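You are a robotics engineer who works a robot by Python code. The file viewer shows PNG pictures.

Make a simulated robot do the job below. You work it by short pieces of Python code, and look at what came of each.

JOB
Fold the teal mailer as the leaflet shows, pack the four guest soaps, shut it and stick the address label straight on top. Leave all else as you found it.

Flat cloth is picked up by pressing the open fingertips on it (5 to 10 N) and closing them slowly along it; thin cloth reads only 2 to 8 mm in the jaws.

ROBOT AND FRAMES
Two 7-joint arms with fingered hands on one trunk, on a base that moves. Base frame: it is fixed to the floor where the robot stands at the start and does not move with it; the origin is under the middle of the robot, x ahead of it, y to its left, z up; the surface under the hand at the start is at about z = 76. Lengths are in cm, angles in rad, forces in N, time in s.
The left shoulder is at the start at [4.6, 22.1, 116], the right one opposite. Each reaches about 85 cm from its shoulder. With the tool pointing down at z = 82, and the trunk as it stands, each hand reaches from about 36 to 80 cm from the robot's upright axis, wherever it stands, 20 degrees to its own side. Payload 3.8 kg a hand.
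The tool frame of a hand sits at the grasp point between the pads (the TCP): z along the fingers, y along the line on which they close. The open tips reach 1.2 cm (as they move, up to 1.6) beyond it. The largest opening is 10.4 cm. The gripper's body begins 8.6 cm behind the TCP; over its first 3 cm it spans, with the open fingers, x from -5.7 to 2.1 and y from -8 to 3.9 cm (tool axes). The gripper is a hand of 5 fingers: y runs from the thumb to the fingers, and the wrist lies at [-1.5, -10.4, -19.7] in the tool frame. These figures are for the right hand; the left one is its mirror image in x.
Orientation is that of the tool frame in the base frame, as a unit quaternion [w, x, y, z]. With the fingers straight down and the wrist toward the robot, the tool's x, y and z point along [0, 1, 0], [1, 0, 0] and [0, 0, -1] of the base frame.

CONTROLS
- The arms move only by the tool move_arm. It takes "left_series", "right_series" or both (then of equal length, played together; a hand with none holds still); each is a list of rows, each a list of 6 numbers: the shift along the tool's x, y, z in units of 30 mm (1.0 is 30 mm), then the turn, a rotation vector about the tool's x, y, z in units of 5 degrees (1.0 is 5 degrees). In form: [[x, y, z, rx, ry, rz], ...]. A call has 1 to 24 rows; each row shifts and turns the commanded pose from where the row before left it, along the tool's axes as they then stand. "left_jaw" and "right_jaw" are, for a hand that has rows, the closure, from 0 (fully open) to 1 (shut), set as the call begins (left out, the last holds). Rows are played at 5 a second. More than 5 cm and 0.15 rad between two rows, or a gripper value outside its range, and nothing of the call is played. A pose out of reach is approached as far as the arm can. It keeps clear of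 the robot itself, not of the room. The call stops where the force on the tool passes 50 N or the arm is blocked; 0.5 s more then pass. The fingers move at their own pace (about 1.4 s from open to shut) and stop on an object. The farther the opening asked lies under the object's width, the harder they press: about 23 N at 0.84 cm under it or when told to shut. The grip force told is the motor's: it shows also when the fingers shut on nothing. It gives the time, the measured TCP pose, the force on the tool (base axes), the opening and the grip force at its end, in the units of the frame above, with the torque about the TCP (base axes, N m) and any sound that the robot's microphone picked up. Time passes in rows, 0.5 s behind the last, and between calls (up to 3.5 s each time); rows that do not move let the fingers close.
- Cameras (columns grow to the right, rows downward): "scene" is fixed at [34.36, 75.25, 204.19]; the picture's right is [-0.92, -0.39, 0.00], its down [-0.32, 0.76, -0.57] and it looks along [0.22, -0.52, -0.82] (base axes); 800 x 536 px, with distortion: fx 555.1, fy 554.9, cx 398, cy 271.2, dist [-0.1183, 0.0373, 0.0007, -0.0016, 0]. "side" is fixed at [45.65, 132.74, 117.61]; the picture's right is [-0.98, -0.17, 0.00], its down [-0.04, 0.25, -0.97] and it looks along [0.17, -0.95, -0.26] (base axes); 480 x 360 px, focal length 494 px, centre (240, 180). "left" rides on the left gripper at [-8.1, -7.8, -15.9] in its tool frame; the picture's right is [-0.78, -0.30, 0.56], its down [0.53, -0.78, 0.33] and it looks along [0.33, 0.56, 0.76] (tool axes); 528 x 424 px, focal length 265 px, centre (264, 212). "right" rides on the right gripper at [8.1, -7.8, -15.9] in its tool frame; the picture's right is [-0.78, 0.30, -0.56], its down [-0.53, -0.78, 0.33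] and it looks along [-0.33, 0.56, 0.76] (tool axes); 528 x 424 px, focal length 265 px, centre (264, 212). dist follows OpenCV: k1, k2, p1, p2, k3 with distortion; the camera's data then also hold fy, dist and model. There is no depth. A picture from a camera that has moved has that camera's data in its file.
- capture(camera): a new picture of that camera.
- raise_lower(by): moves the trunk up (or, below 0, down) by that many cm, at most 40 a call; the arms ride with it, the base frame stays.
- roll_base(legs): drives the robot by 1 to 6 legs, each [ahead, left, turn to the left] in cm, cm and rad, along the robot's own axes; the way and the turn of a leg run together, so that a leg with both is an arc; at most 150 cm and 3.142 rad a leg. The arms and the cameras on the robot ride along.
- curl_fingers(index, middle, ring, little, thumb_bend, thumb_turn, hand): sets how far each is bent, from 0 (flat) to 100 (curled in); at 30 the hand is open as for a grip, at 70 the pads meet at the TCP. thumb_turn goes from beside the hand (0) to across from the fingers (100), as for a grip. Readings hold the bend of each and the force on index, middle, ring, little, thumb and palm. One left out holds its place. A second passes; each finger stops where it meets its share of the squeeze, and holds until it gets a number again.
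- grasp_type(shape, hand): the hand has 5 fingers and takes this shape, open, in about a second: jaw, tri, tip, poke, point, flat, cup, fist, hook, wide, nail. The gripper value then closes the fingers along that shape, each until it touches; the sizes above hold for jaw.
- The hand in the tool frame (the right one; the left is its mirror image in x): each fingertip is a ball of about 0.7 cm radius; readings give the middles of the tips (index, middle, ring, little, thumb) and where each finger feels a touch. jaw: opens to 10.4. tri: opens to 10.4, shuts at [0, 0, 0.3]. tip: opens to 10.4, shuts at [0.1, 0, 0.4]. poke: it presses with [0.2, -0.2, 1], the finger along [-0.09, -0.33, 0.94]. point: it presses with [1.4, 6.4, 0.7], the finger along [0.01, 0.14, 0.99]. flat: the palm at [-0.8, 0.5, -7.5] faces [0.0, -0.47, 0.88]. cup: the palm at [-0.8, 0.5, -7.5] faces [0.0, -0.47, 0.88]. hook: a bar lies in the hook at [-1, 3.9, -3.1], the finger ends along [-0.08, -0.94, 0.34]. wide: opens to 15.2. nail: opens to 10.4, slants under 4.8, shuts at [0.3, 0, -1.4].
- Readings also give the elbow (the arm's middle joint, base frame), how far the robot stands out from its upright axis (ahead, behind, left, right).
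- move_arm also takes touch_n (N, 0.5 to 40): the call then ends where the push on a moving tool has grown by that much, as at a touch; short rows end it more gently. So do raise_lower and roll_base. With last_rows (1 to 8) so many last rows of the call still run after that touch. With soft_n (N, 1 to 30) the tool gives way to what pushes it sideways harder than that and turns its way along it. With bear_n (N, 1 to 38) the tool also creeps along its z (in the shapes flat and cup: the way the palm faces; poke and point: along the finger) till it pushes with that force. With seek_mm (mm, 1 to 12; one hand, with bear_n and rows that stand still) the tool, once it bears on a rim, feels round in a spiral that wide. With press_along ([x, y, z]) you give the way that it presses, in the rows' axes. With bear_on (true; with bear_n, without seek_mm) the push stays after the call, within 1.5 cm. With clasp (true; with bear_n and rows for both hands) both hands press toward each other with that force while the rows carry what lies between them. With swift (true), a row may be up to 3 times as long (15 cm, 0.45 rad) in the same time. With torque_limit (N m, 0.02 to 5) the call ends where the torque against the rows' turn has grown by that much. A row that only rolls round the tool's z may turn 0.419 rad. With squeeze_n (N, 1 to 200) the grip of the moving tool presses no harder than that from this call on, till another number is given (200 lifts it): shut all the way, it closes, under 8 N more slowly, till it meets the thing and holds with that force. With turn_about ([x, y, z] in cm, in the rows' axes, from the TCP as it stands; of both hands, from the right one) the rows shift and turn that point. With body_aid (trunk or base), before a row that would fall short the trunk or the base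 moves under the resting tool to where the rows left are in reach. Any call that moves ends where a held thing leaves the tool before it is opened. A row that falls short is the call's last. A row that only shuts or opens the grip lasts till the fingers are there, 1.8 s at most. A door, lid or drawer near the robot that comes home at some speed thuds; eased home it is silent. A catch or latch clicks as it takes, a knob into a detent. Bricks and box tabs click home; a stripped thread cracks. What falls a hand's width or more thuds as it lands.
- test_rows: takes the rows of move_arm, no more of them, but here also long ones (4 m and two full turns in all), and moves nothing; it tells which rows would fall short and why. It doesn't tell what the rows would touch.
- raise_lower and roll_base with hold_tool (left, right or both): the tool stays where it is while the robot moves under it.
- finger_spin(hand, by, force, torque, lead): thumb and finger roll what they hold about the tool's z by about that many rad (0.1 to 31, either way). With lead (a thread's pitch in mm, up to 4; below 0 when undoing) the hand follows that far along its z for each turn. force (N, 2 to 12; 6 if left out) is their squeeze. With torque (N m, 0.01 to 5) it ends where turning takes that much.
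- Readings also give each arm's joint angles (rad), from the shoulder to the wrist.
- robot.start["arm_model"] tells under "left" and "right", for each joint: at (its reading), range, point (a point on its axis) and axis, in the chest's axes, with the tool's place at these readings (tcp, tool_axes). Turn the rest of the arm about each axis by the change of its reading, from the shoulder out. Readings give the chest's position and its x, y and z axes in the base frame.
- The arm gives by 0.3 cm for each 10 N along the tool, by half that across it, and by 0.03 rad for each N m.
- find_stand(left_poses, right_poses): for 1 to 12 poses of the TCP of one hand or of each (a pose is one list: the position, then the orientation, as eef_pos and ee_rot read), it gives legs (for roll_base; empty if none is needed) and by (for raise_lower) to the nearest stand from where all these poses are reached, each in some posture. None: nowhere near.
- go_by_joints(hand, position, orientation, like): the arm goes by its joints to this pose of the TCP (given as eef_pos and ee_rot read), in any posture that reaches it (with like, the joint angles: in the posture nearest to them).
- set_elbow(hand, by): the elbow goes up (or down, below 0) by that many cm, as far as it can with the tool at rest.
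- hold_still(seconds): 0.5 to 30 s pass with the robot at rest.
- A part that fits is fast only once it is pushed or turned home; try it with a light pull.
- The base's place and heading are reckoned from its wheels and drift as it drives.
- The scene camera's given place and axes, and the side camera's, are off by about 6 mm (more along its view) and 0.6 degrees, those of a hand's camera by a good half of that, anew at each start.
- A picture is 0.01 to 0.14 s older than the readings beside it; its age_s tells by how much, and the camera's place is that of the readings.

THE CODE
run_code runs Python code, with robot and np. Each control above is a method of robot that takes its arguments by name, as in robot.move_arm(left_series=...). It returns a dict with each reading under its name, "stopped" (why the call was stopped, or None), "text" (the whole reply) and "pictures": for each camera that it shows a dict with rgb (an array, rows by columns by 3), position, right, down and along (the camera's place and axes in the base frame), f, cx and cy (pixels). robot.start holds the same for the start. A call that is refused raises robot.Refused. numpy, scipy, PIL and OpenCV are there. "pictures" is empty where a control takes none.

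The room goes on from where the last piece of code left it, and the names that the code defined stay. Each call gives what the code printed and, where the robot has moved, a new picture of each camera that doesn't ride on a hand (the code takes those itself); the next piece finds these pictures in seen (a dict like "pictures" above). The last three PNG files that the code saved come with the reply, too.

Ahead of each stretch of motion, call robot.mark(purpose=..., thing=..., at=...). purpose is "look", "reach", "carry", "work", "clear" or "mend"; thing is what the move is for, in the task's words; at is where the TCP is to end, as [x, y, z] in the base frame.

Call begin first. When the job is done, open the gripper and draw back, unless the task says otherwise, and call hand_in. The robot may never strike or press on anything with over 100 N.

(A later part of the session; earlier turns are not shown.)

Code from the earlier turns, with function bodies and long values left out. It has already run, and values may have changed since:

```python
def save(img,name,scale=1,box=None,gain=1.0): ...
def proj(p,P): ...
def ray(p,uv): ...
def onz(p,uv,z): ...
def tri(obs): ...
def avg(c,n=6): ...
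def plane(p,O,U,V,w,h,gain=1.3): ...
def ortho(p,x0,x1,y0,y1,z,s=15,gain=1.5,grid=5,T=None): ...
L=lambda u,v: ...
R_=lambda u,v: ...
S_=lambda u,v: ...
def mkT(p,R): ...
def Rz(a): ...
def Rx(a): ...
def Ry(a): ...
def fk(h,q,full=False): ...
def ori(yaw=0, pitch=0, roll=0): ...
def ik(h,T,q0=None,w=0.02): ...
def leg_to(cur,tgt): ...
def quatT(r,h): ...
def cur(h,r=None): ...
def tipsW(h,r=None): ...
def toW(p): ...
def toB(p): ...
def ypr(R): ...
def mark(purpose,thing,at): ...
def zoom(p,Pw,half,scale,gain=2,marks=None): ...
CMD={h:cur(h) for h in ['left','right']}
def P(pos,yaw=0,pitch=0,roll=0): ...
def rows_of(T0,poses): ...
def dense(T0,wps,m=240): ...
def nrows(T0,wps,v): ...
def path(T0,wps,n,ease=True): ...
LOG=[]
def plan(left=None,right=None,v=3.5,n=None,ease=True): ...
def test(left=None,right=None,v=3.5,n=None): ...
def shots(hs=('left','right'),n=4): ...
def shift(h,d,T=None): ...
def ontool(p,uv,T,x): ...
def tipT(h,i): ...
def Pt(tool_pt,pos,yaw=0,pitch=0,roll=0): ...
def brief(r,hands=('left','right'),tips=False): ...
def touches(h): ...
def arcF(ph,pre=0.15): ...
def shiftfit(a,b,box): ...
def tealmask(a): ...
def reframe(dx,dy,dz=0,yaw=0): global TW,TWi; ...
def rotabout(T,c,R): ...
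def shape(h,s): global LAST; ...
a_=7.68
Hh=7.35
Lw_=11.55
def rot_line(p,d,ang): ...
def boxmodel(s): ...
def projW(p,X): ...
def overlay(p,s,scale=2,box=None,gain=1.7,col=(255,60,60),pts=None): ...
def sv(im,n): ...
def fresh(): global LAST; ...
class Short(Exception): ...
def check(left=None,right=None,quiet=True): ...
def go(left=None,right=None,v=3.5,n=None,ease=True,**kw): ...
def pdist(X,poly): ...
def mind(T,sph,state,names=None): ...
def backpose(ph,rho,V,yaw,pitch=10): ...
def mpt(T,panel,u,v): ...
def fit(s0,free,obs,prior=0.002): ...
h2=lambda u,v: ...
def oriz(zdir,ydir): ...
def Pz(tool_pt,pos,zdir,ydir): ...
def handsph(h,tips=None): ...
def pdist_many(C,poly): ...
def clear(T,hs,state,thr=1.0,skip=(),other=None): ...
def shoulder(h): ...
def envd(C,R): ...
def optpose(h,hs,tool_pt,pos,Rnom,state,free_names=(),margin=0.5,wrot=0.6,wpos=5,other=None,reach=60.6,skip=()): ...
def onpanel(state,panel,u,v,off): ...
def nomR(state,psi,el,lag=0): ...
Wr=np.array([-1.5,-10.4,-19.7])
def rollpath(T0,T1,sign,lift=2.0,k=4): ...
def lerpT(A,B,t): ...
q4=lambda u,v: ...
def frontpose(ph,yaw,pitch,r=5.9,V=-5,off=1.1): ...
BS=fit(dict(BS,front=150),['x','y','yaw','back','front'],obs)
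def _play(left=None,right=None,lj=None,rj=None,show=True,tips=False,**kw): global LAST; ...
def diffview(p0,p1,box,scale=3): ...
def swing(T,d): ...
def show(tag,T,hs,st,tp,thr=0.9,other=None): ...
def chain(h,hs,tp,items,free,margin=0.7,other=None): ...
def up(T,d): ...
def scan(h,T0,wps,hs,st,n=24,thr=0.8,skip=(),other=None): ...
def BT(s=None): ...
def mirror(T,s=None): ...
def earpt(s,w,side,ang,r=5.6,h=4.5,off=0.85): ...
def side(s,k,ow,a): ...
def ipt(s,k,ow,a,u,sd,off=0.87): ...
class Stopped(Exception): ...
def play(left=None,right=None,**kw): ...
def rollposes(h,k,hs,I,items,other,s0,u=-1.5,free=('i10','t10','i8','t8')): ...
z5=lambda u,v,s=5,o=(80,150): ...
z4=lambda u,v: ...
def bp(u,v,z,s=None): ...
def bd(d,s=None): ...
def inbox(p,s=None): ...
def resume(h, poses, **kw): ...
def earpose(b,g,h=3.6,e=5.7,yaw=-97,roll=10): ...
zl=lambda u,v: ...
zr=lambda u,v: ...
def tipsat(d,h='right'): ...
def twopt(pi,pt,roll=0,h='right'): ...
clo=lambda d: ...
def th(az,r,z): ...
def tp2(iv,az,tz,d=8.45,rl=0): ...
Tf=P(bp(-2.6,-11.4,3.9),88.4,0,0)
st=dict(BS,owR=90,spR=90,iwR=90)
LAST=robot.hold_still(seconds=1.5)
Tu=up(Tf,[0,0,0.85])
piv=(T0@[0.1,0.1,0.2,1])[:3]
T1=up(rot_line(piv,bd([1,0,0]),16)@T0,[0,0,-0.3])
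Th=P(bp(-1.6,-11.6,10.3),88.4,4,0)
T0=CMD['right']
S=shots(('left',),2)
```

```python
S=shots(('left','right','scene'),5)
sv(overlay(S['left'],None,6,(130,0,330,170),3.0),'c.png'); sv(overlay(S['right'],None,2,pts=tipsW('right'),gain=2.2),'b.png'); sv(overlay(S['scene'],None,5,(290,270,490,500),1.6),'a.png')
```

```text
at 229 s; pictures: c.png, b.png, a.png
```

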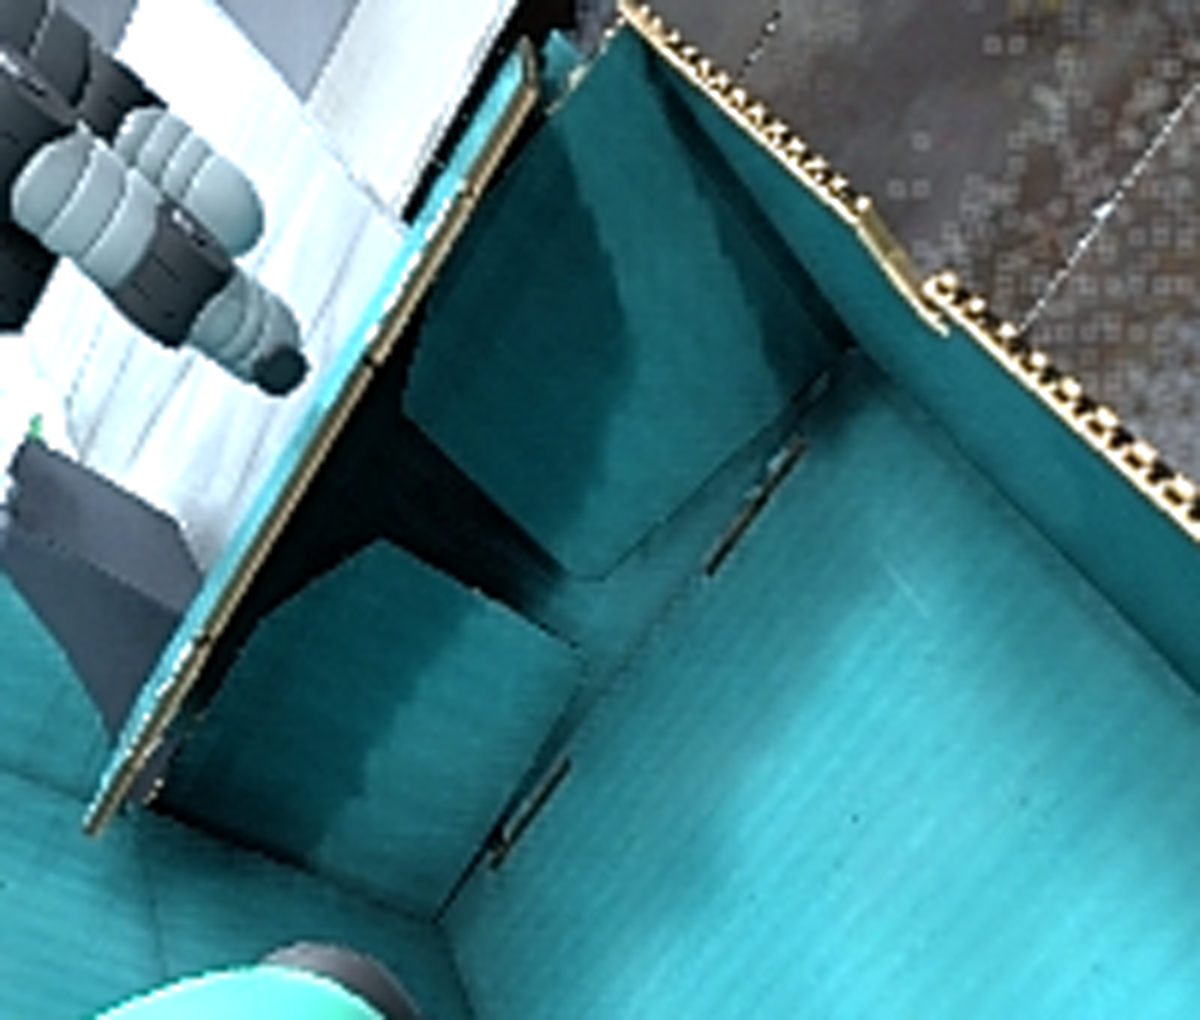

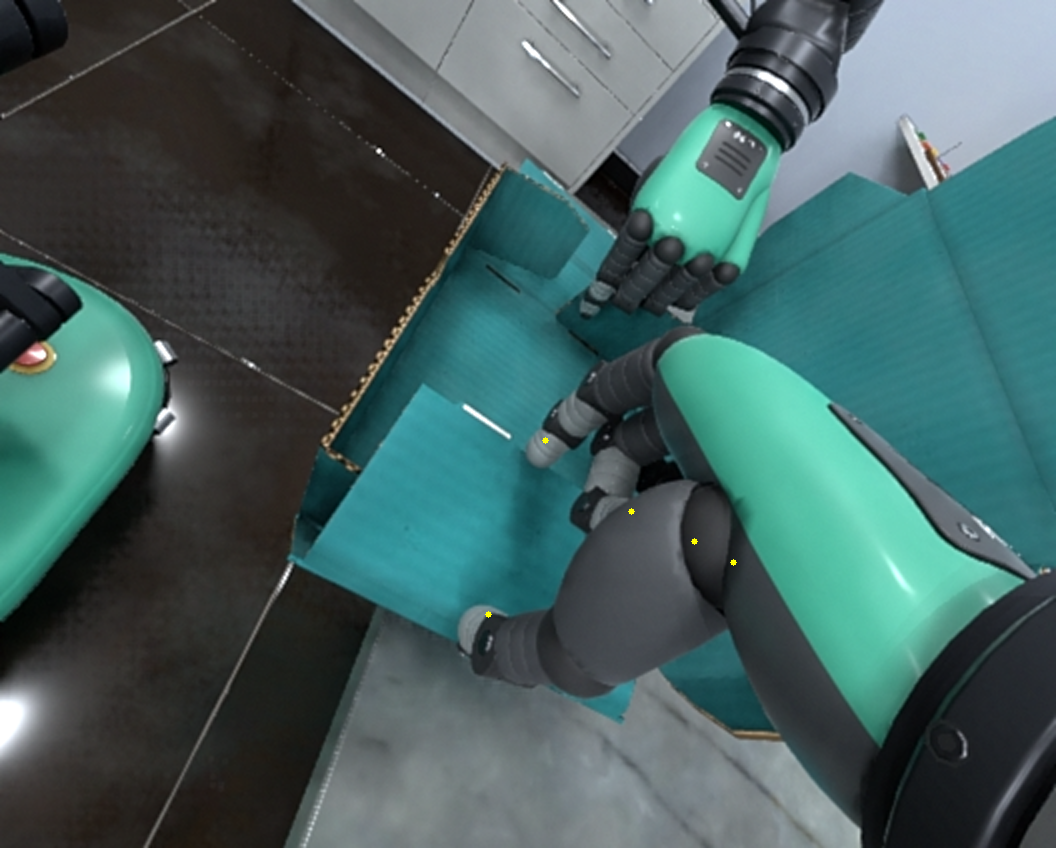

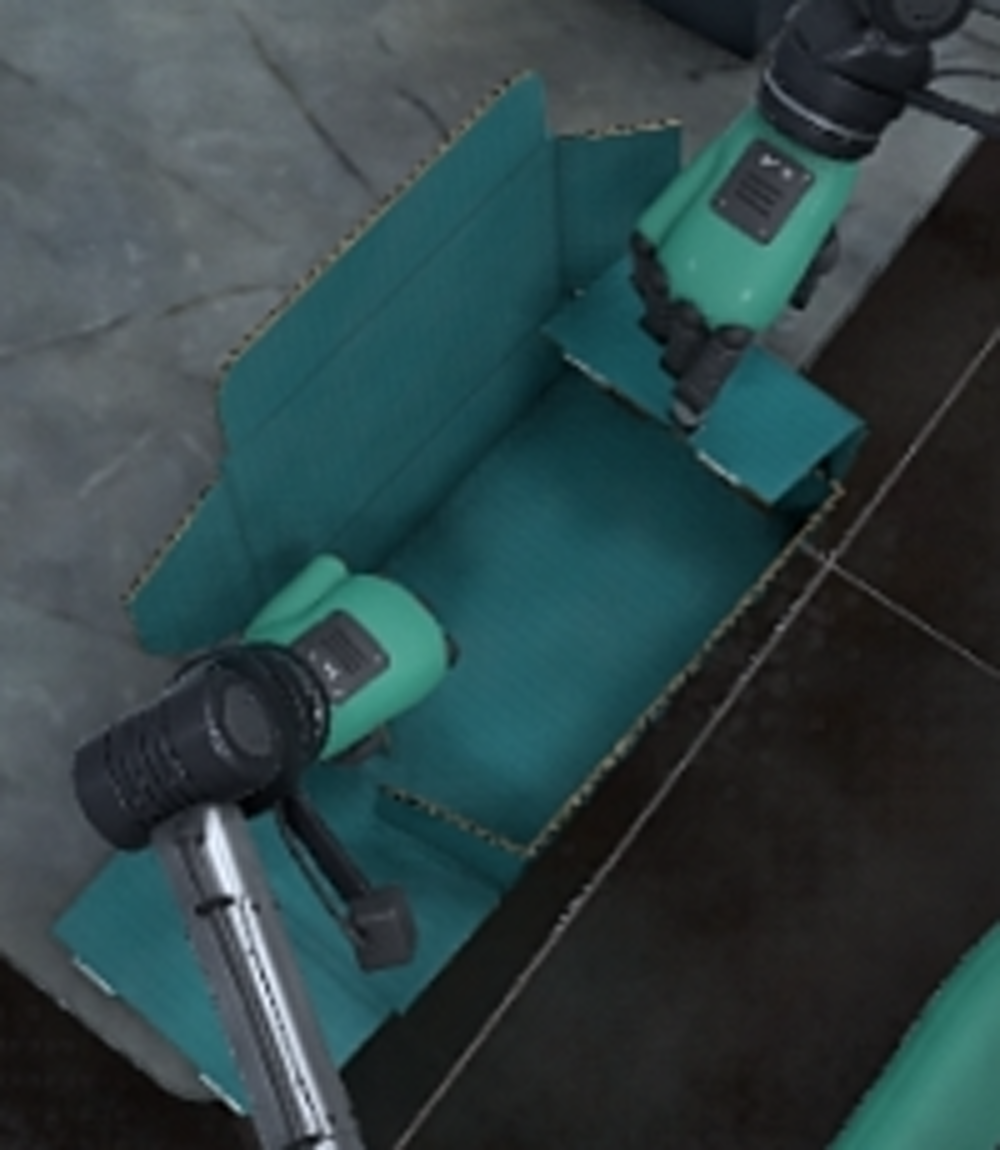

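```python
pl=S['left']; pr=S['right']
obs=[(pl,('floor',a_,-11.75),zl(437,920)),(pl,('floor',-a_,-11.75),zl(852,350)),(pl,('front',-a_-Hh,Lw_),h2(757,258)),(pl,('front',-a_-Hh,-Lw_),zl(625,8)),(pl,('owL',-7.85,11.75),h2(808,379)),
     (pl,('owL',-7.85,19.2),h2(1035,602)),(pl,('owL',7.85,19.2),h2(592,826)),(pl,('feL',-a_-5.6,18.85),h2(588,513)),(pl,('iwR',7.15,-27.0),zl(88,830)),(pl,('iwR',-7.15,-27.0),zl(532,88)),(pl,('owR',-7.85,-19.2),zl(556,33)),
     (pl,('beR',a_+5.6,-18.85),zl(385,540)),(pl,('feR',-a_-5.6,-18.85),zl(405,412)),(pl,('back',a_+Hh,-Lw_),zl(140,812))]
s2=fit(dict(BS,owR=65,spR=60,iwR=45,front=80),['owR','iwR','x','y','z','yaw','back','front','feL','feR','beR'],obs,prior=0.02)
obs=[(pr,('front',-a_-Hh,Lw_),h2(503,165)),(pr,('front',-a_-Hh,-Lw_),h2(325,445)),(pr,('iwR',-7.15,-27),h2(423,384)),(pr,('owR',-7.85,-19.2),h2(290,557)),(pr,('owR',7.85,-19.2),h2(622,720)),(pr,('owR',-7.85,-11.75),h2(297,517)),(pr,('floor',-a_,11.75),h2(470,249))]
s1=fit(s2,['iwR','owR','x','y','z','yaw','front'],obs,prior=0.02)
for s_ in (s1,s2): print((np.linalg.inv(BT(s_))@np.c_[boxmodel(s_)[0]['iwR'],np.ones(4)].T).T[:2,:3].round(2))
```

```text
{'owR': 59.8, 'iwR': 45.3, 'x': -0.47, 'y': 0.21, 'z': 0.05, 'yaw': -1.99, 'back': 88.0, 'front': 80.75, 'feL': 75.83, 'feR': 85.04, 'beR': 88.61} res [1.5 2.2 0.6 0.8 7.7 2.2 2.7 1.1 0.8 0.5 1.2 0.1 1.4 1.2]
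{'iwR': 41.12, 'owR': 61.01, 'x': 0.07, 'y': -0.1, 'z': -0.26, 'yaw': -2.33, 'front': 80.0} res [1.  0.5 0.6 0.6 0.5 0.4 1.9]
[[ -7.5  -15.     7.12]
 [ -7.15  -8.24   9.3 ]]
[[ -7.5  -15.15   7.05]
 [ -7.15  -8.29   8.87]]
at 229 s; pictures: none, as the robot has not moved
```

```python
BS.update(x=-0.3,y=0.1,z=0.05,yaw=-2.1,front=80.5,feR=85,beR=88)
JO=np.array([[0.6,5.9,0.3],[-1.1,5.9,0.4],[-2.8,6,0],[-4.3,5.7,-1.9],[0,-6,0.2]]); JS=np.array([[0.6,0.7,0.4],[-1.1,0.7,0.4],[-2.7,0.8,0],[-4.2,1,-1.2],[0,-0.8,0.3]])
def tipsjaw(c,h='right'):
    t=JO+(JS-JO)*c
    return t*[-1,1,1] if h=='left' else t
cj=0.57; tj=tipsjaw(cj); hj=handsph('right',tj); LO=(cur('left'),handsph('left')); u0=-1.8; yw=90+BS['yaw']
def tpose(v,z,p): return Pt(tj[4],bp(u0,v,z),yw,p,0)
seq=[(tpose(-16.9,5.0,47),(60,58,45)),(tpose(-15.7,5.0,47),(61,58,45)),(tpose(-14.4,5.6,38),(74,58,45)),(tpose(-13.4,5.9,28),(84,60,47)),(tpose(-12.85,5.6,18),(90,65,50)),(tpose(-13.4,4.0,8),(90,72,65)),(tpose(-14.3,2.1,0),(90,80,82))]
for T,(ow,sp,iw) in seq: print(inbox((T@np.r_[tj[1],1])[:3]).round(1),clear(T,hj,dict(BS,owR=ow,spR=sp,iwR=iw),1.0,other=LO),(T@np.r_[Wr,1])[:3].round(0))
Hv=P(bp(u0,-14.6,11.6),yw,27,0)
s0=dict(BS,owR=60,spR=58,iwR=45)
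print(clear(Hv,handsph('right',tipsjaw(0)),s0,1.5),clear(Hv,handsph('right',tipsjaw(1)),s0,1.5))
scan('right',Hv,[seq[0][0]],hj,s0,n=5)
print(check(**plan(right=[Hv]+[T for T,_ in seq])))
```

```text
[ -0.7 -12.7   9.3] {'iwR': 'm10 0.6'} [ -2. -36.  13.]
[ -0.7 -11.5   9.3] {'owR': 't10 0.1', 'spR': 't10 0.7', 'iwR': 'm10 0.3'} [ -2. -35.  13.]
[-0.7 -9.6  9.2] {'owR': 't10 0.1', 'spR': 't10 0.8', 'iwR': 'm10 0.5'} [ -2. -32.  17.]
[-0.7 -8.1  8.6] {'feR': 't10 0.4', 'owR': 't10 0.1', 'spR': 't10 0.8', 'iwR': 'm10 0.7'} [ -2. -29.  20.]
[-0.7 -7.1  7.3] {'feR': 't10 -0.2', 'owR': 't10 0.2', 'iwR': 'm10 0.5'} [ -2. -26.  23.]
[-0.7 -7.5  4.7] {'feR': 't10 0.4', 'owR': 't10 0.8', 'iwR': 'm10 -0.2'} [ -1. -23.  23.]
[-0.7 -8.3  2. ] {'iwR': 'm10 0.0'} [ -1. -22.  22.]
{} {}
2 [ -2.6 -14.7   9.3] {'owR': 't10 0.8', 'spR': 't10 0.8'}
3 [ -2.6 -14.8   8.4] {'owR': 't10 0.7', 'spR': 't10 0.7'}
4 [ -2.6 -14.8   7.6] {'iwR': 'm10 0.6'}
True
at 229 s; pictures: scene, side
```

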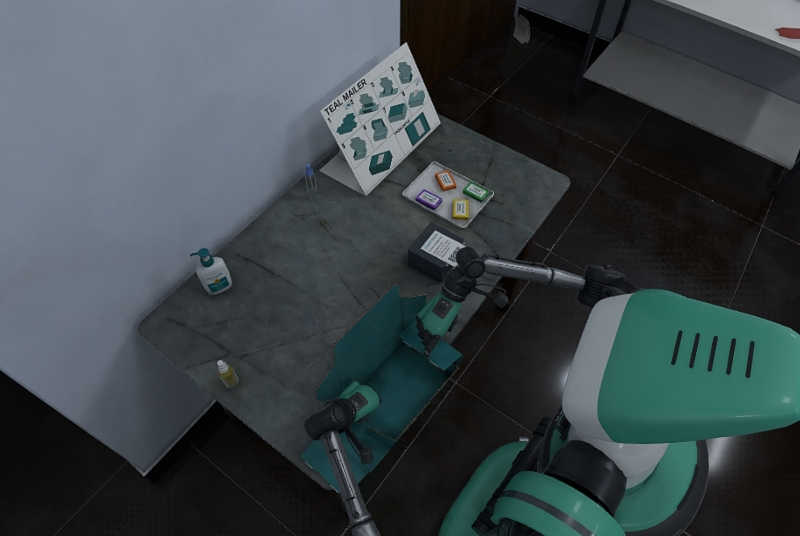

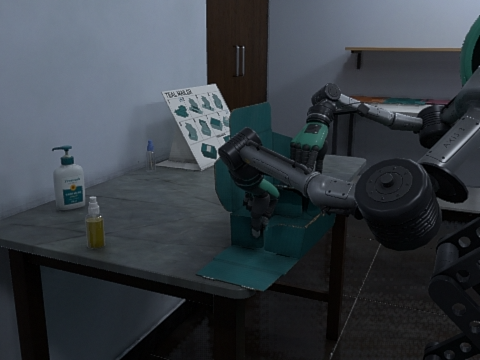

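```python
seq=[tpose(-16.9,5.0,47),tpose(-15.7,5.0,46),tpose(-14.4,5.6,35),tpose(-13.4,5.9,23),tpose(-12.8,5.6,14),tpose(-13.4,4.0,7),tpose(-14.3,2.1,0)]
mark('reach','right side wall of the teal mailer',seq[0][:3,3])
r=go(right=[Hv],v=3)
shape('right','jaw'); CMD['right']=cur('right')
r=go(right=[seq[0]],n=5,rj=cj,tips=True)
mark('work','right side wall of the teal mailer',seq[4][:3,3])
r=go(right=seq[1:5],n=9,tips=True)
S=shots(('left','right'),4); st=dict(BS,owR=90,spR=65,iwR=50,feR=90,beR=90)
sv(overlay(S['left'],st,2,gain=2.2),'c.png'); sv(overlay(S['right'],st,2,pts=tipsW('right'),gain=2.2),'b.png'); print(LAST['left_ft_force'])
```

```text
t 230.6 stopped: 
  right W [ -2.67 -14.45  11.67] ypr [88.5 26.5 -0.1] F [ 0.2 -0.7  0.5] gap 5.88 tip ff [0.0, 0.0, 0.1, 0.1, 0.1, 0.0] elb [-32. -44.  19.]
t 231.5 stopped: 
  right W [ -2.66 -14.42  11.67] ypr [88.6 26.5 -0.1] F [-0.6  1.  -0.2] gap 10.18 jaw ff [0.0, 0.0, 0.0, 0.0, 0.1, 0.0] elb [-32. -44.  19.]
    tipsW [[-3.17, -9.2, 14.01], [-1.46, -9.31, 13.71], [0.22, -9.8, 13.94], [1.87, -10.82, 15.22], [-2.81, -19.6, 8.87]] 
    tool [[0.64, 5.71, 0.23], [-1.07, 5.51, 0.47], [-2.76, 5.21, 0.07], [-4.44, 4.91, -1.51], [0.03, -5.88, 0.19]]
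t 233.0 stopped: 
  right W [ -2.68 -14.96   7.6 ] ypr [87.3 47.4  0.1] F [-0.4  0.5  0.1] gap 4.43 jaw ff [0.0, 0.1, 0.1, 0.1, 0.0, 0.0] elb [-35. -41.  16.]
    tipsW [[-3.16, -12.67, 9.43], [-1.46, -12.68, 9.53], [0.22, -12.98, 9.73], [1.63, -13.91, 10.8], [-2.78, -16.72, 5.2]] 
    tool [[0.59, 2.88, 0.42], [-1.11, 3.0, 0.4], [-2.8, 3.0, 0.11], [-4.25, 3.2, -1.25], [0.02, -2.96, 0.33]]
t 235.3 stopped: 
  right W [-2.37 -9.71  6.98] ypr [88.1 13.9  0.1] F [1.6 0.  3.6] gap 4.44 jaw ff [0.0, 3.7, 0.0, 0.0, 0.0, 0.0] elb [-29. -41.  19.]
    tipsW [[-2.78, -6.73, 7.3], [-1.25, -6.69, 7.42], [0.53, -6.86, 7.59], [1.98, -7.04, 8.95], [-2.48, -12.5, 5.95]] 
    tool [[0.51, 2.96, 0.4], [-1.02, 3.07, 0.31], [-2.8, 3.0, 0.11], [-4.25, 3.2, -1.25], [0.02, -2.96, 0.33]]
     right_touch [None, [-1.08, 2.91, 1.23], None, None, None]
[-0.1, 1.9, 1.2]
at 235 s; pictures: scene, side, c.png, b.png
```

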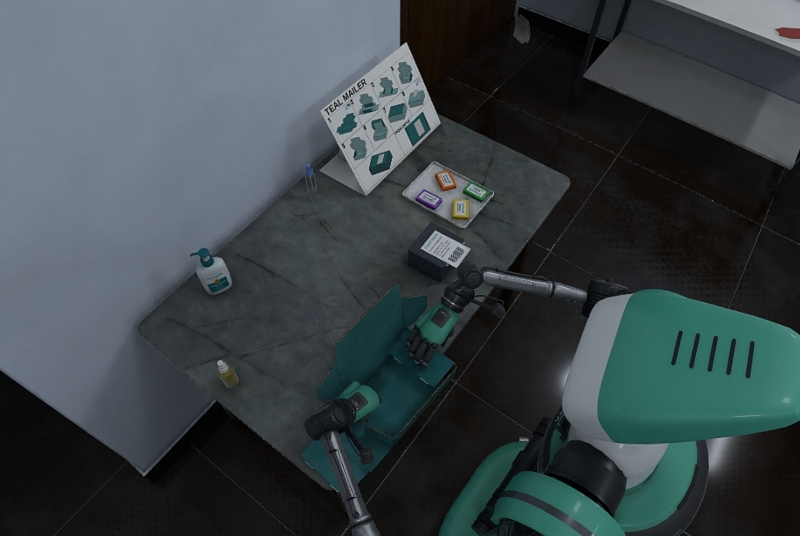

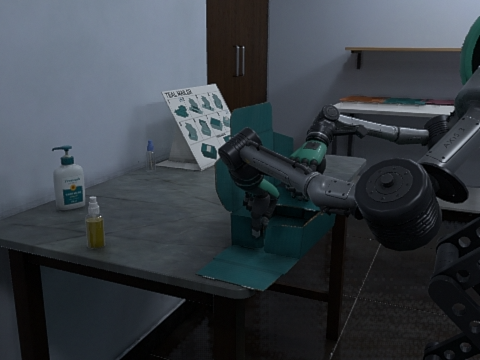

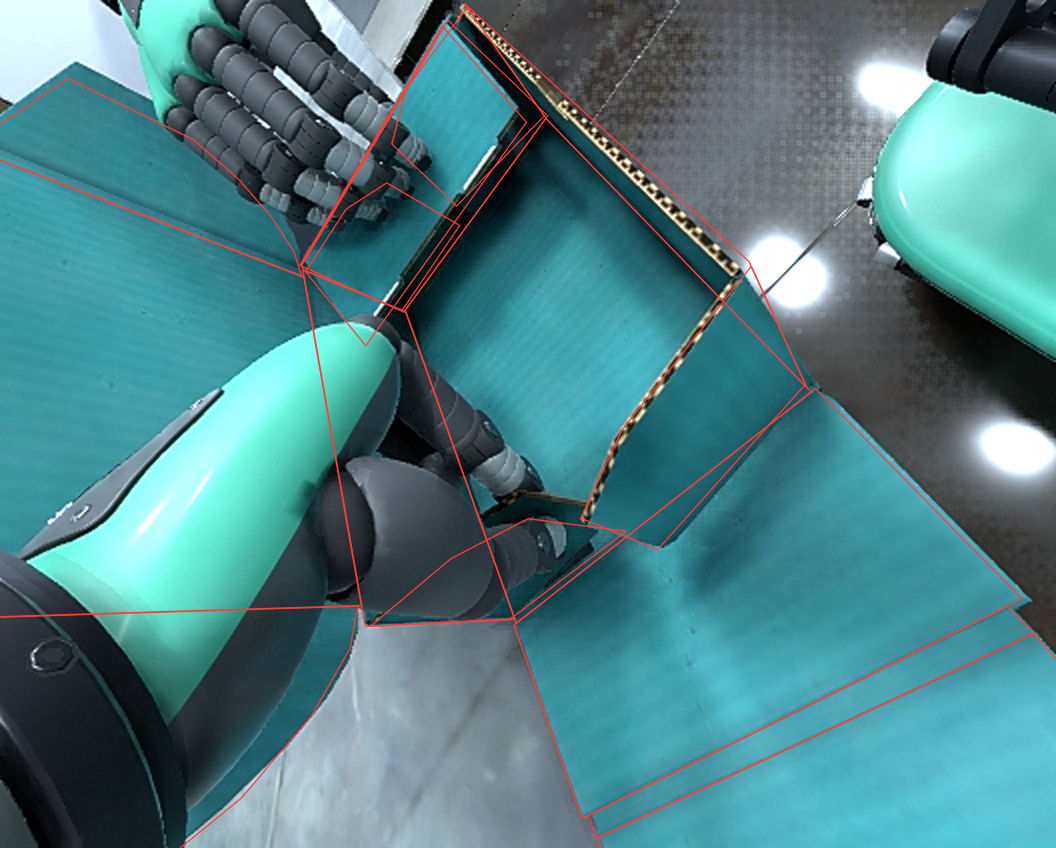

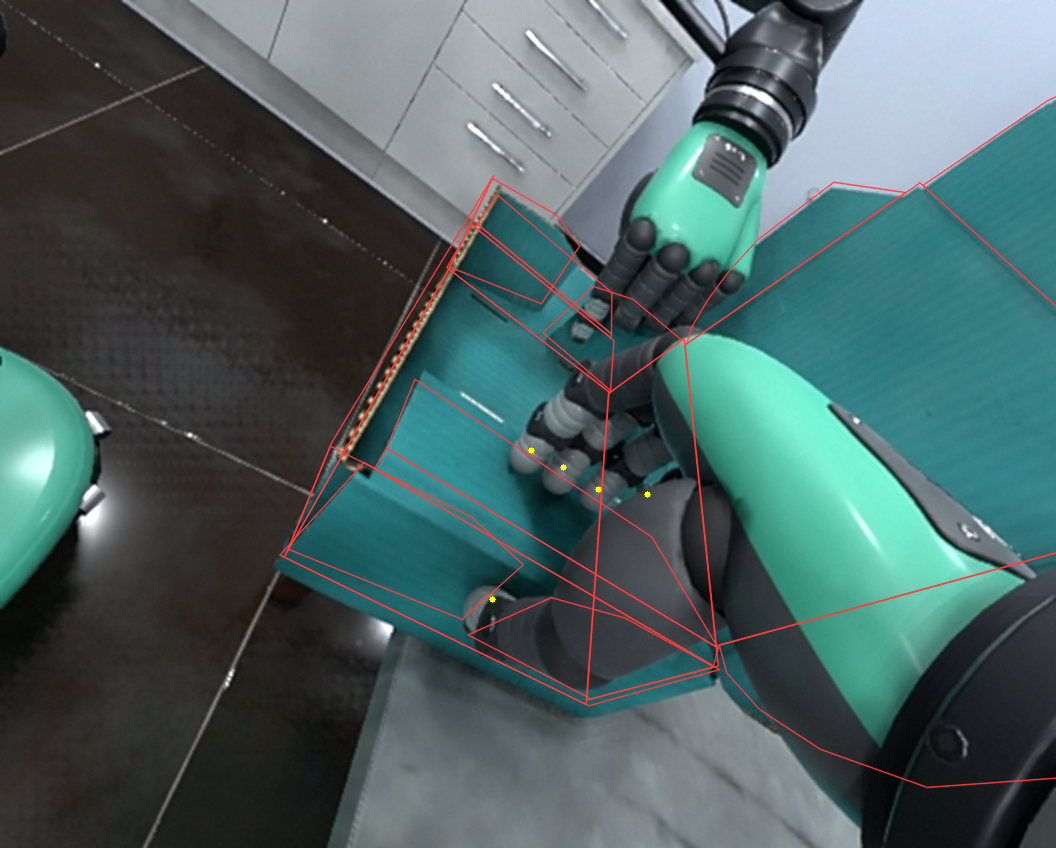

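```python
mark('work','right inner wall of the teal mailer (tabs into slots)',seq[6][:3,3])
r=go(right=seq[5:],n=7,tips=True)
S=shots(('left',),4); st=dict(BS,owR=90,spR=82,iwR=82,feR=90,beR=90,front=84)
sv(overlay(S['left'],st,6,(130,0,330,170),3.0),'c.png'); print(LAST['left_ft_force'],[inbox(p).round(1) for p in tipsW('right')])
```

```text
t 237.0 stopped: 
  right W [ -2.47 -11.02   2.66] ypr [88.  -0.1  0.1] F [0.4 1.2 1. ] gap 4.44 jaw ff [0.5, 0.7, 0.0, 0.0, 0.0, 0.0] elb [-28. -41.  19.]
    tipsW [[-2.87, -8.05, 2.25], [-1.34, -7.99, 2.34], [0.44, -8.12, 2.54], [1.9, -7.97, 3.9], [-2.59, -13.98, 2.34]] 
    tool [[0.51, 2.96, 0.4], [-1.02, 3.07, 0.31], [-2.8, 3.0, 0.11], [-4.25, 3.2, -1.25], [0.02, -2.96, 0.33]]
     right_touch [[0.56, 2.45, 0.66], [-1.05, 2.42, 0.72], None, None, None]
[0.4, 0.0, 0.5] [array([-2.3, -8.2,  2.1]), array([-0.7, -8.1,  2.1]), array([ 1. , -8.2,  2.3]), array([ 2.5, -8. ,  3.7]), array([ -1.8, -14.2,   2.1])]
at 237 s; pictures: scene, side, c.png
```

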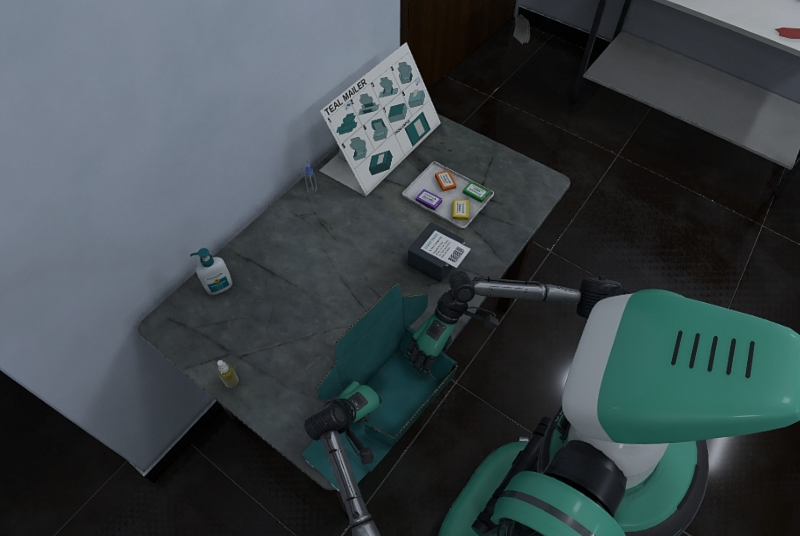

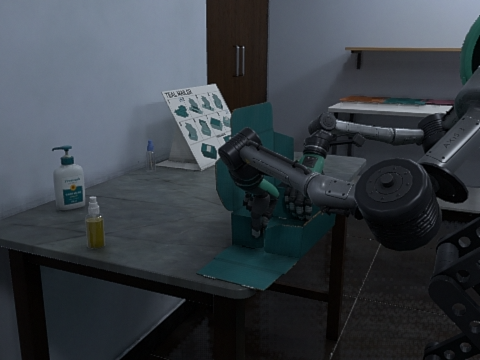

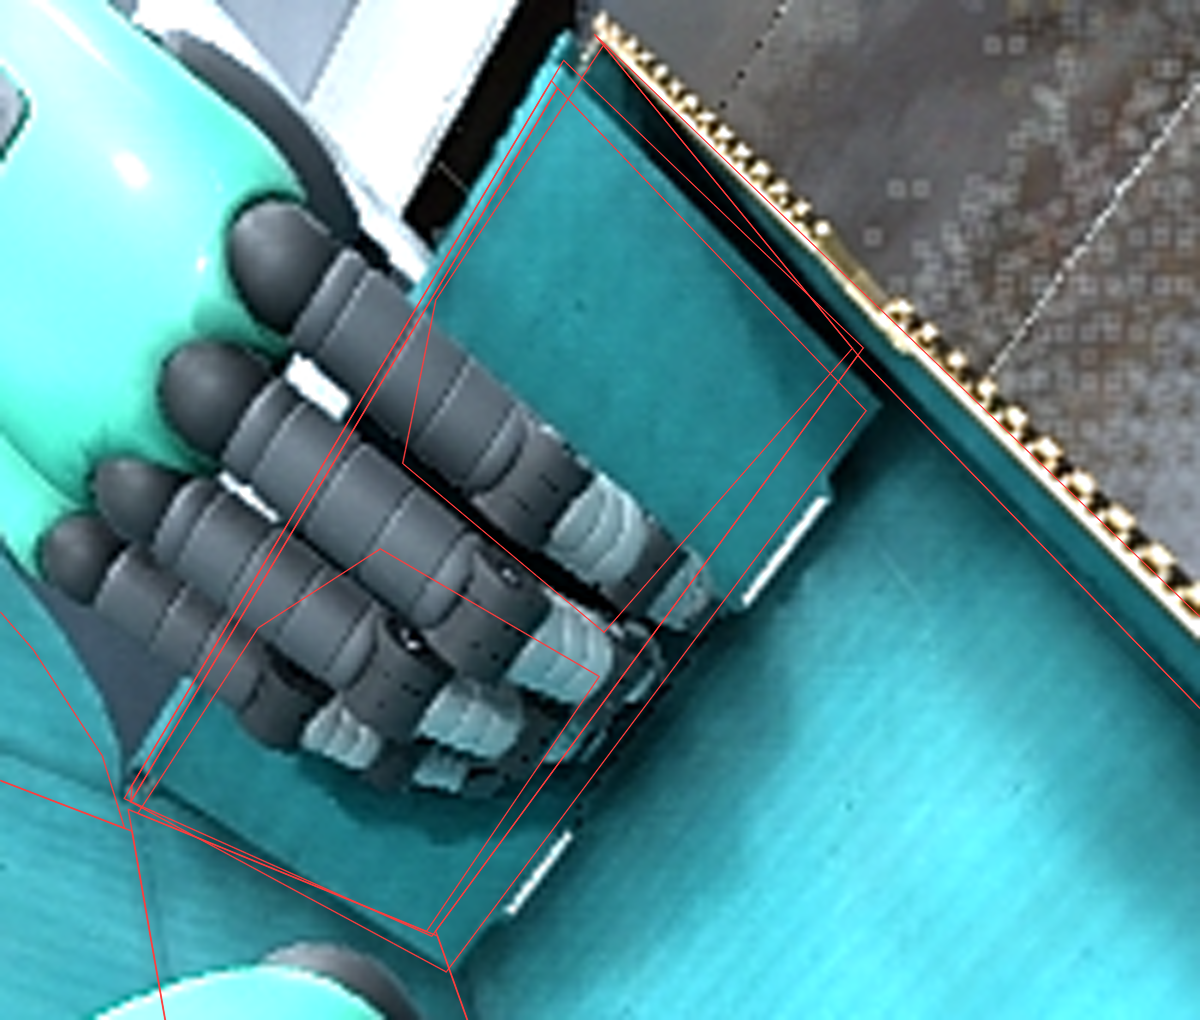

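```python
T1=up(CMD['right'],bd([0,-0.4,0.0]))
r=play(right=[T1]*12,rj=1.0,tips=True); print(LAST['right_gripper_force'])
S=shots(('left',),4); st=dict(BS,owR=90,spR=90,iwR=90,feR=90,beR=90,front=84)
sv(overlay(S['left'],None,6,(130,0,330,170),3.0),'c.png'); print(LAST['left_ft_force'],[inbox(p).round(1) for p in tipsW('right')])
```

```text
t 239.7 stopped: 
  right W [ -2.6  -11.48   2.51] ypr [88.  -0.1 -0. ] F [-0.8 -0.   0.2] gap 1.47 jaw ff [9.7, 3.9, 0.5, 0.1, 14.8, 0.0] elb [-28. -41.  19.]
    tipsW [[-3.19, -10.16, 2.2], [-1.47, -10.18, 2.28], [0.19, -10.22, 2.63], [1.73, -10.19, 3.69], [-2.69, -12.11, 2.53]] 
    tool [[0.64, 1.3, 0.31], [-1.08, 1.34, 0.23], [-2.74, 1.36, -0.12], [-4.28, 1.44, -1.18], [0.07, -0.63, -0.02]]
     right_mean force [-0.8, -1.04, 0.21]
     right_touch [[0.6, 0.91, 0.32], [-1.07, 0.88, 0.25], [-2.72, 0.82, -0.1], None, [0.18, -0.15, -0.04]]
23.4
[1.3, 1.2, 1.4] [array([ -2.5, -10.4,   2. ]), array([ -0.8, -10.3,   2.1]), array([  0.9, -10.3,   2.4]), array([  2.4, -10.2,   3.5]), array([ -1.9, -12.3,   2.3])]
at 240 s; pictures: scene, side, c.png
```

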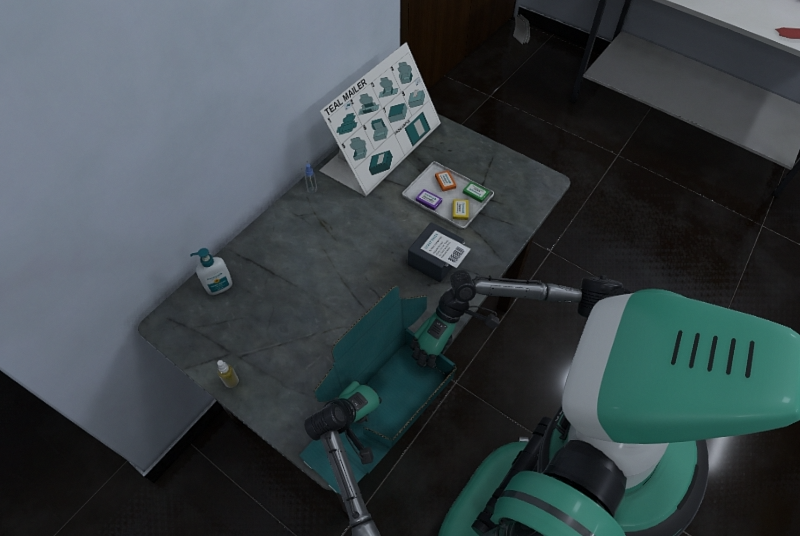

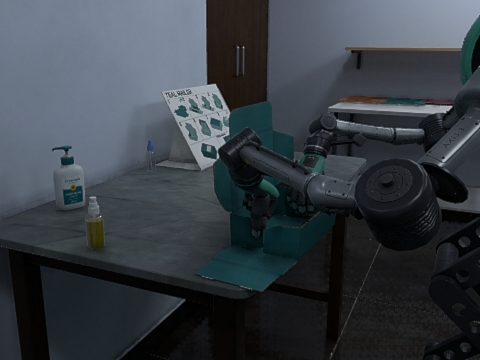

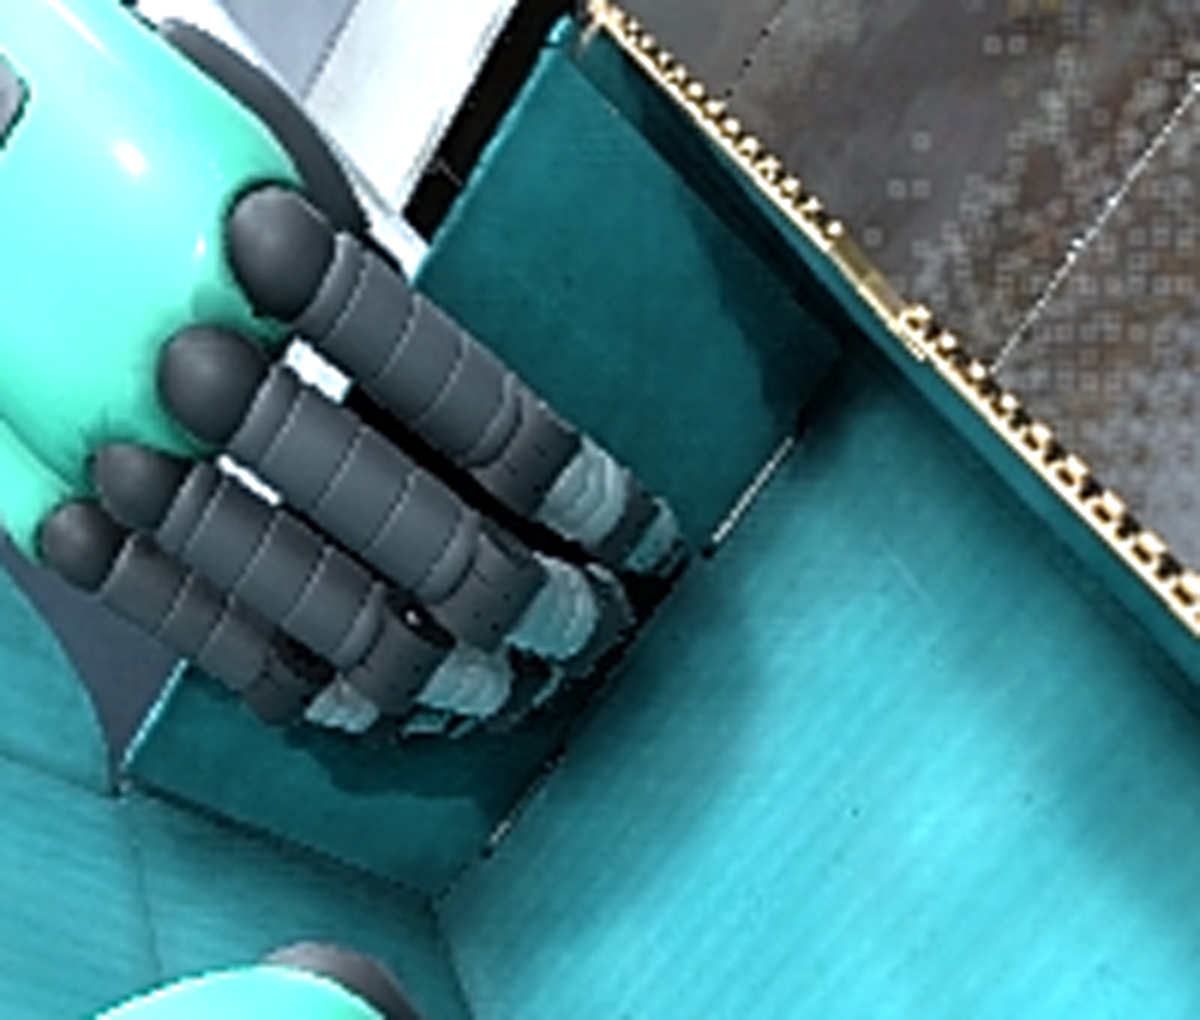

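```python
print([l for l in LOG[-1].split('\n') if not l.startswith(('left','right'))])
T0=CMD['right']; piv=(T0@[0.1,-0.15,0,1])[:3]
T1=up(rot_line(piv,bd([1,0,0]),-9)@T0,[0,0,-0.6])
r=play(right=path(T0,[T1],4,False)+[T1]*2,tips=True); print(LAST['right_gripper_force'])
print([l for l in LOG[-1].split('\n') if not l.startswith(('left','right'))])
S=shots(('left','right'),6)
sv(overlay(S['left'],None,6,(130,0,330,170),3.0),'c.png'); sv(overlay(S['right'],None,5,(140,130,340,330),2.6),'b.png'); print(LAST['left_ft_force'],[inbox(p).round(1) for p in tipsW('right')])
```

```text
['t: 239.7', 'trunk travel left (down, up): [-24.0, 21.6]', 'robot x, y, heading: [8.4, 34.87, -0.244]', 'stands out: [54.0, 35.5, 47.6, 45.0]', 'chest position: [8.58, 34.82, 116.79]', 'chest axes: [[0.9617, -0.2443, -0.1239], [0.2462, 0.9692, -0.0001], [0.1201, -0.0305, 0.9923]]']
   (right off plan by 0.36)
t 241.0 stopped: 
  right W [ -2.52 -11.4    2.28] ypr [87.9 -8.9  0. ] F [-0.8 -0.   4.4] gap 1.44 jaw ff [11.6, 4.9, 0.2, 0.0, 16.7, 0.1] elb [-26. -40.  20.]
    tipsW [[-3.13, -10.2, 1.86], [-1.38, -10.12, 1.95], [0.32, -10.19, 2.19], [1.82, -10.09, 3.3], [-2.57, -12.15, 2.28]] 
    tool [[0.65, 1.23, 0.23], [-1.09, 1.35, 0.12], [-2.79, 1.31, -0.12], [-4.29, 1.29, -1.24], [0.03, -0.74, 0.12]]
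     right_mean force [-1.12, -0.08, 4.41]
     right_touch [[0.57, 0.86, 0.29], [-1.08, 0.8, 0.29], [-2.69, 0.77, -0.09], None, [0.01, -0.21, -0.06]]
22.9
['t: 241.0', 'trunk travel left (down, up): [-24.0, 21.6]', 'robot x, y, heading: [8.4, 34.88, -0.244]', 'stands out: [53.9, 35.5, 47.6, 43.8]', 'chest position: [8.54, 34.84, 116.8]', 'chest axes: [[0.9618, -0.2443, -0.1235], [0.2462, 0.9692, -0.0001], [0.1197, -0.0303, 0.9923]]']
[1.5, 1.0, 0.9] [array([ -2.4, -10.4,   1.7]), array([ -0.7, -10.3,   1.8]), array([  1. , -10.3,   2. ]), array([  2.5, -10.1,   3.1]), array([ -1.8, -12.3,   2.1])]
at 241 s; pictures: scene, side, c.png, b.png
```

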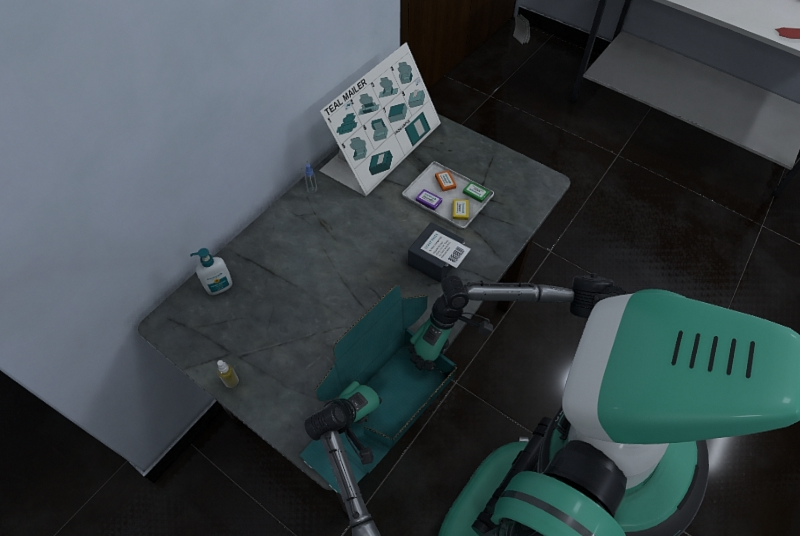

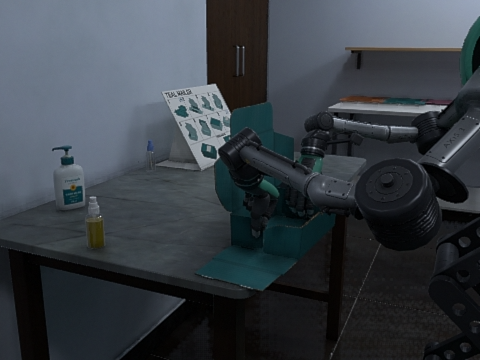

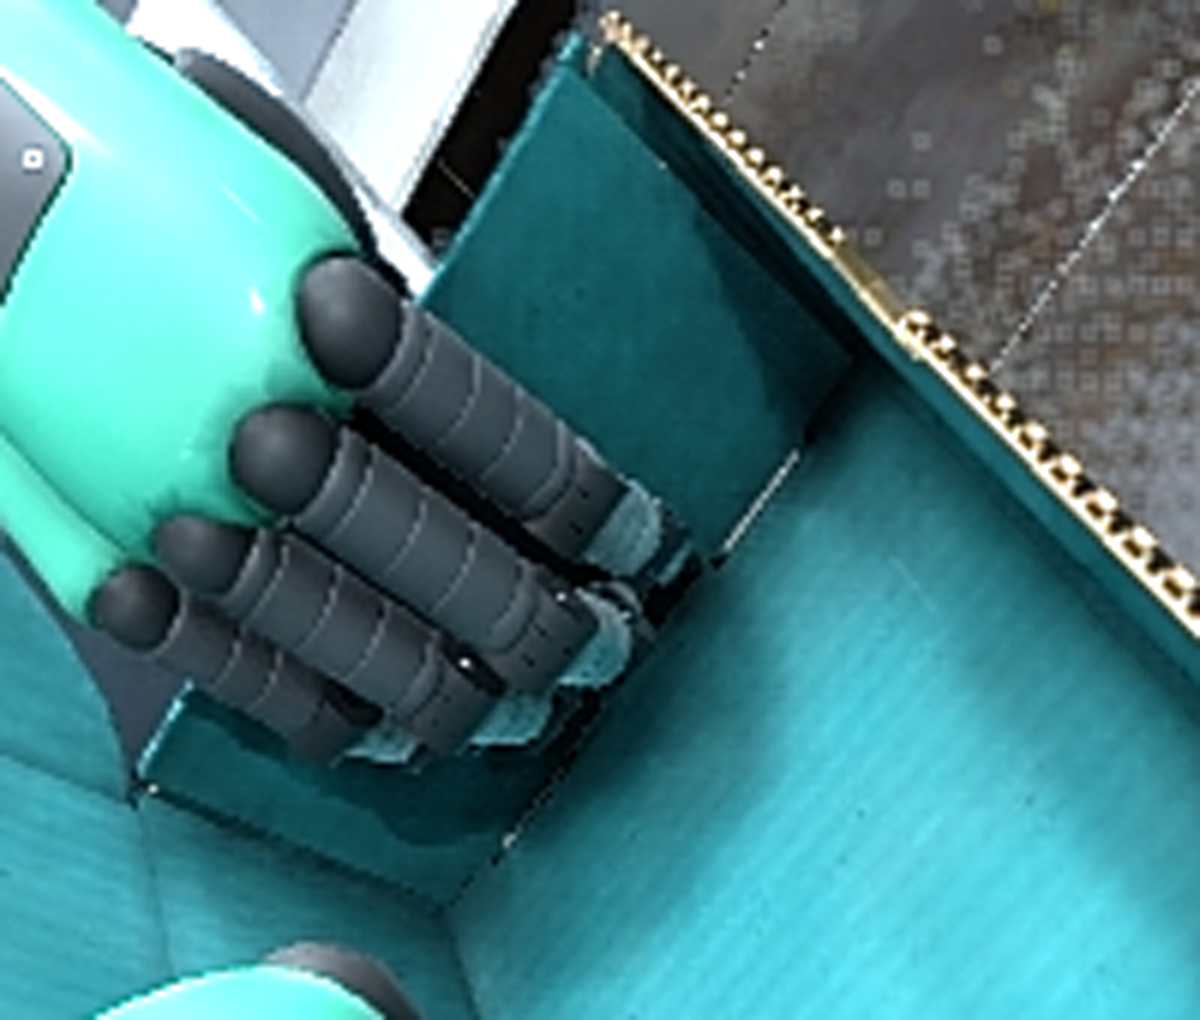

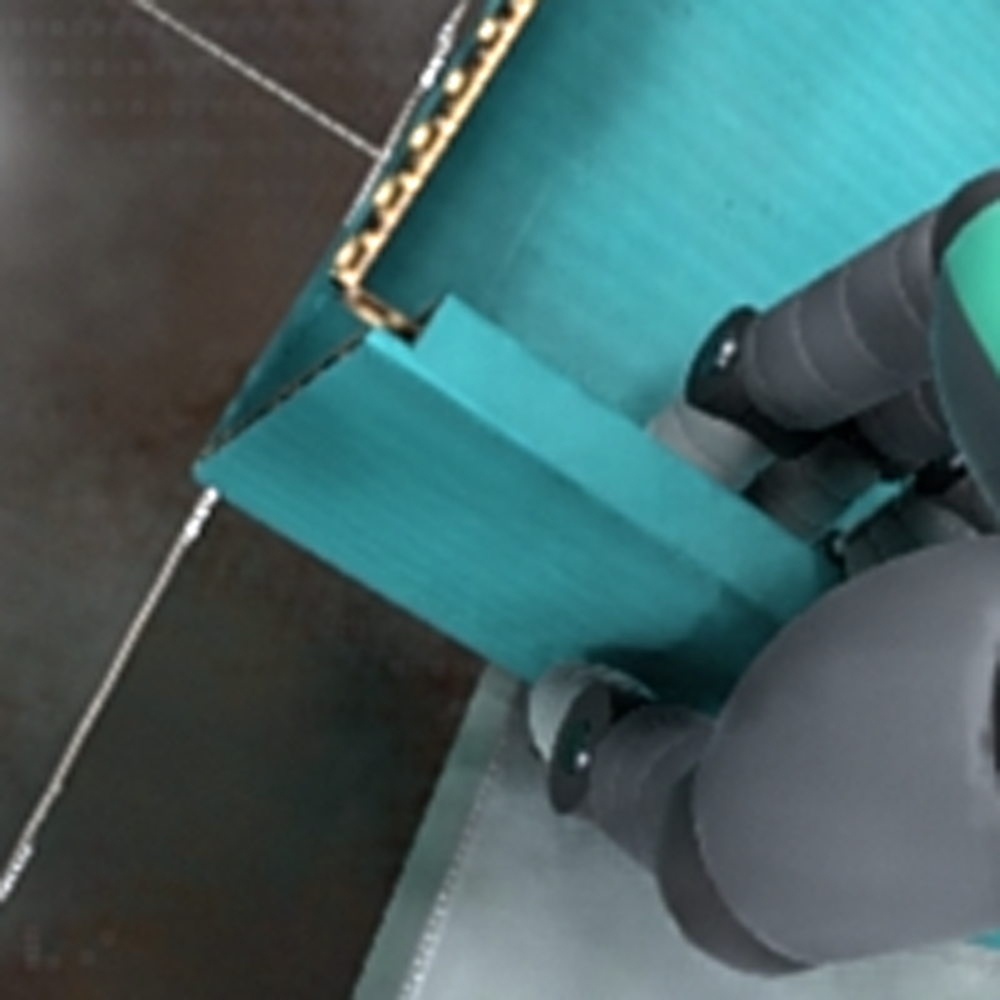

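```python
pl=S['left']; pr=S['right']; zr=lambda u,v:z5(u,v,5,(140,130))
obs=[(pr,('owR',-7.85,-19.2),zr(372,335)),(pr,('owR',-7.85,-11.75),zr(200,470)),(pr,('spR',-7.5,-19.9),zr(448,298)),(pr,('spR',-7.5,-19.2),zr(410,347)),(pr,('front',-a_-Hh,-Lw_),zr(343,272))]
s1=fit(dict(BS,owR=90,spR=70,iwR=110,front=83),['spR','x','y','z','front'],obs,prior=0.02)
obs=[(pl,('iwR',7.15,-27),zl(445,903)),(pl,('iwR',-7.15,-27),zl(850,357)),(pl,('spR',-7.5,-19.9),zl(560,60)),(pl,('spR',7.5,-19.9),zl(140,785)),(pl,('owR',-7.85,-19.2),zl(575,32)),(pl,('front',-a_-Hh,-Lw_),zl(608,20)),(pl,('back',a_+Hh,-Lw_),zl(140,805))]
sv(overlay(pl,dict(BS,owR=90,spR=90,iwR=90,front=83),2,gain=2.2),'a.png')
sv(overlay(avg('left',16),None,14,(195,50,285,165),3.6),'c.png')
```

```text
{'spR': 88.62, 'x': -0.28, 'y': 0.05, 'z': 0.03, 'front': 84.32} res [2.  0.9 1.  0.7 2.5]
at 241 s; pictures: a.png, c.png
```

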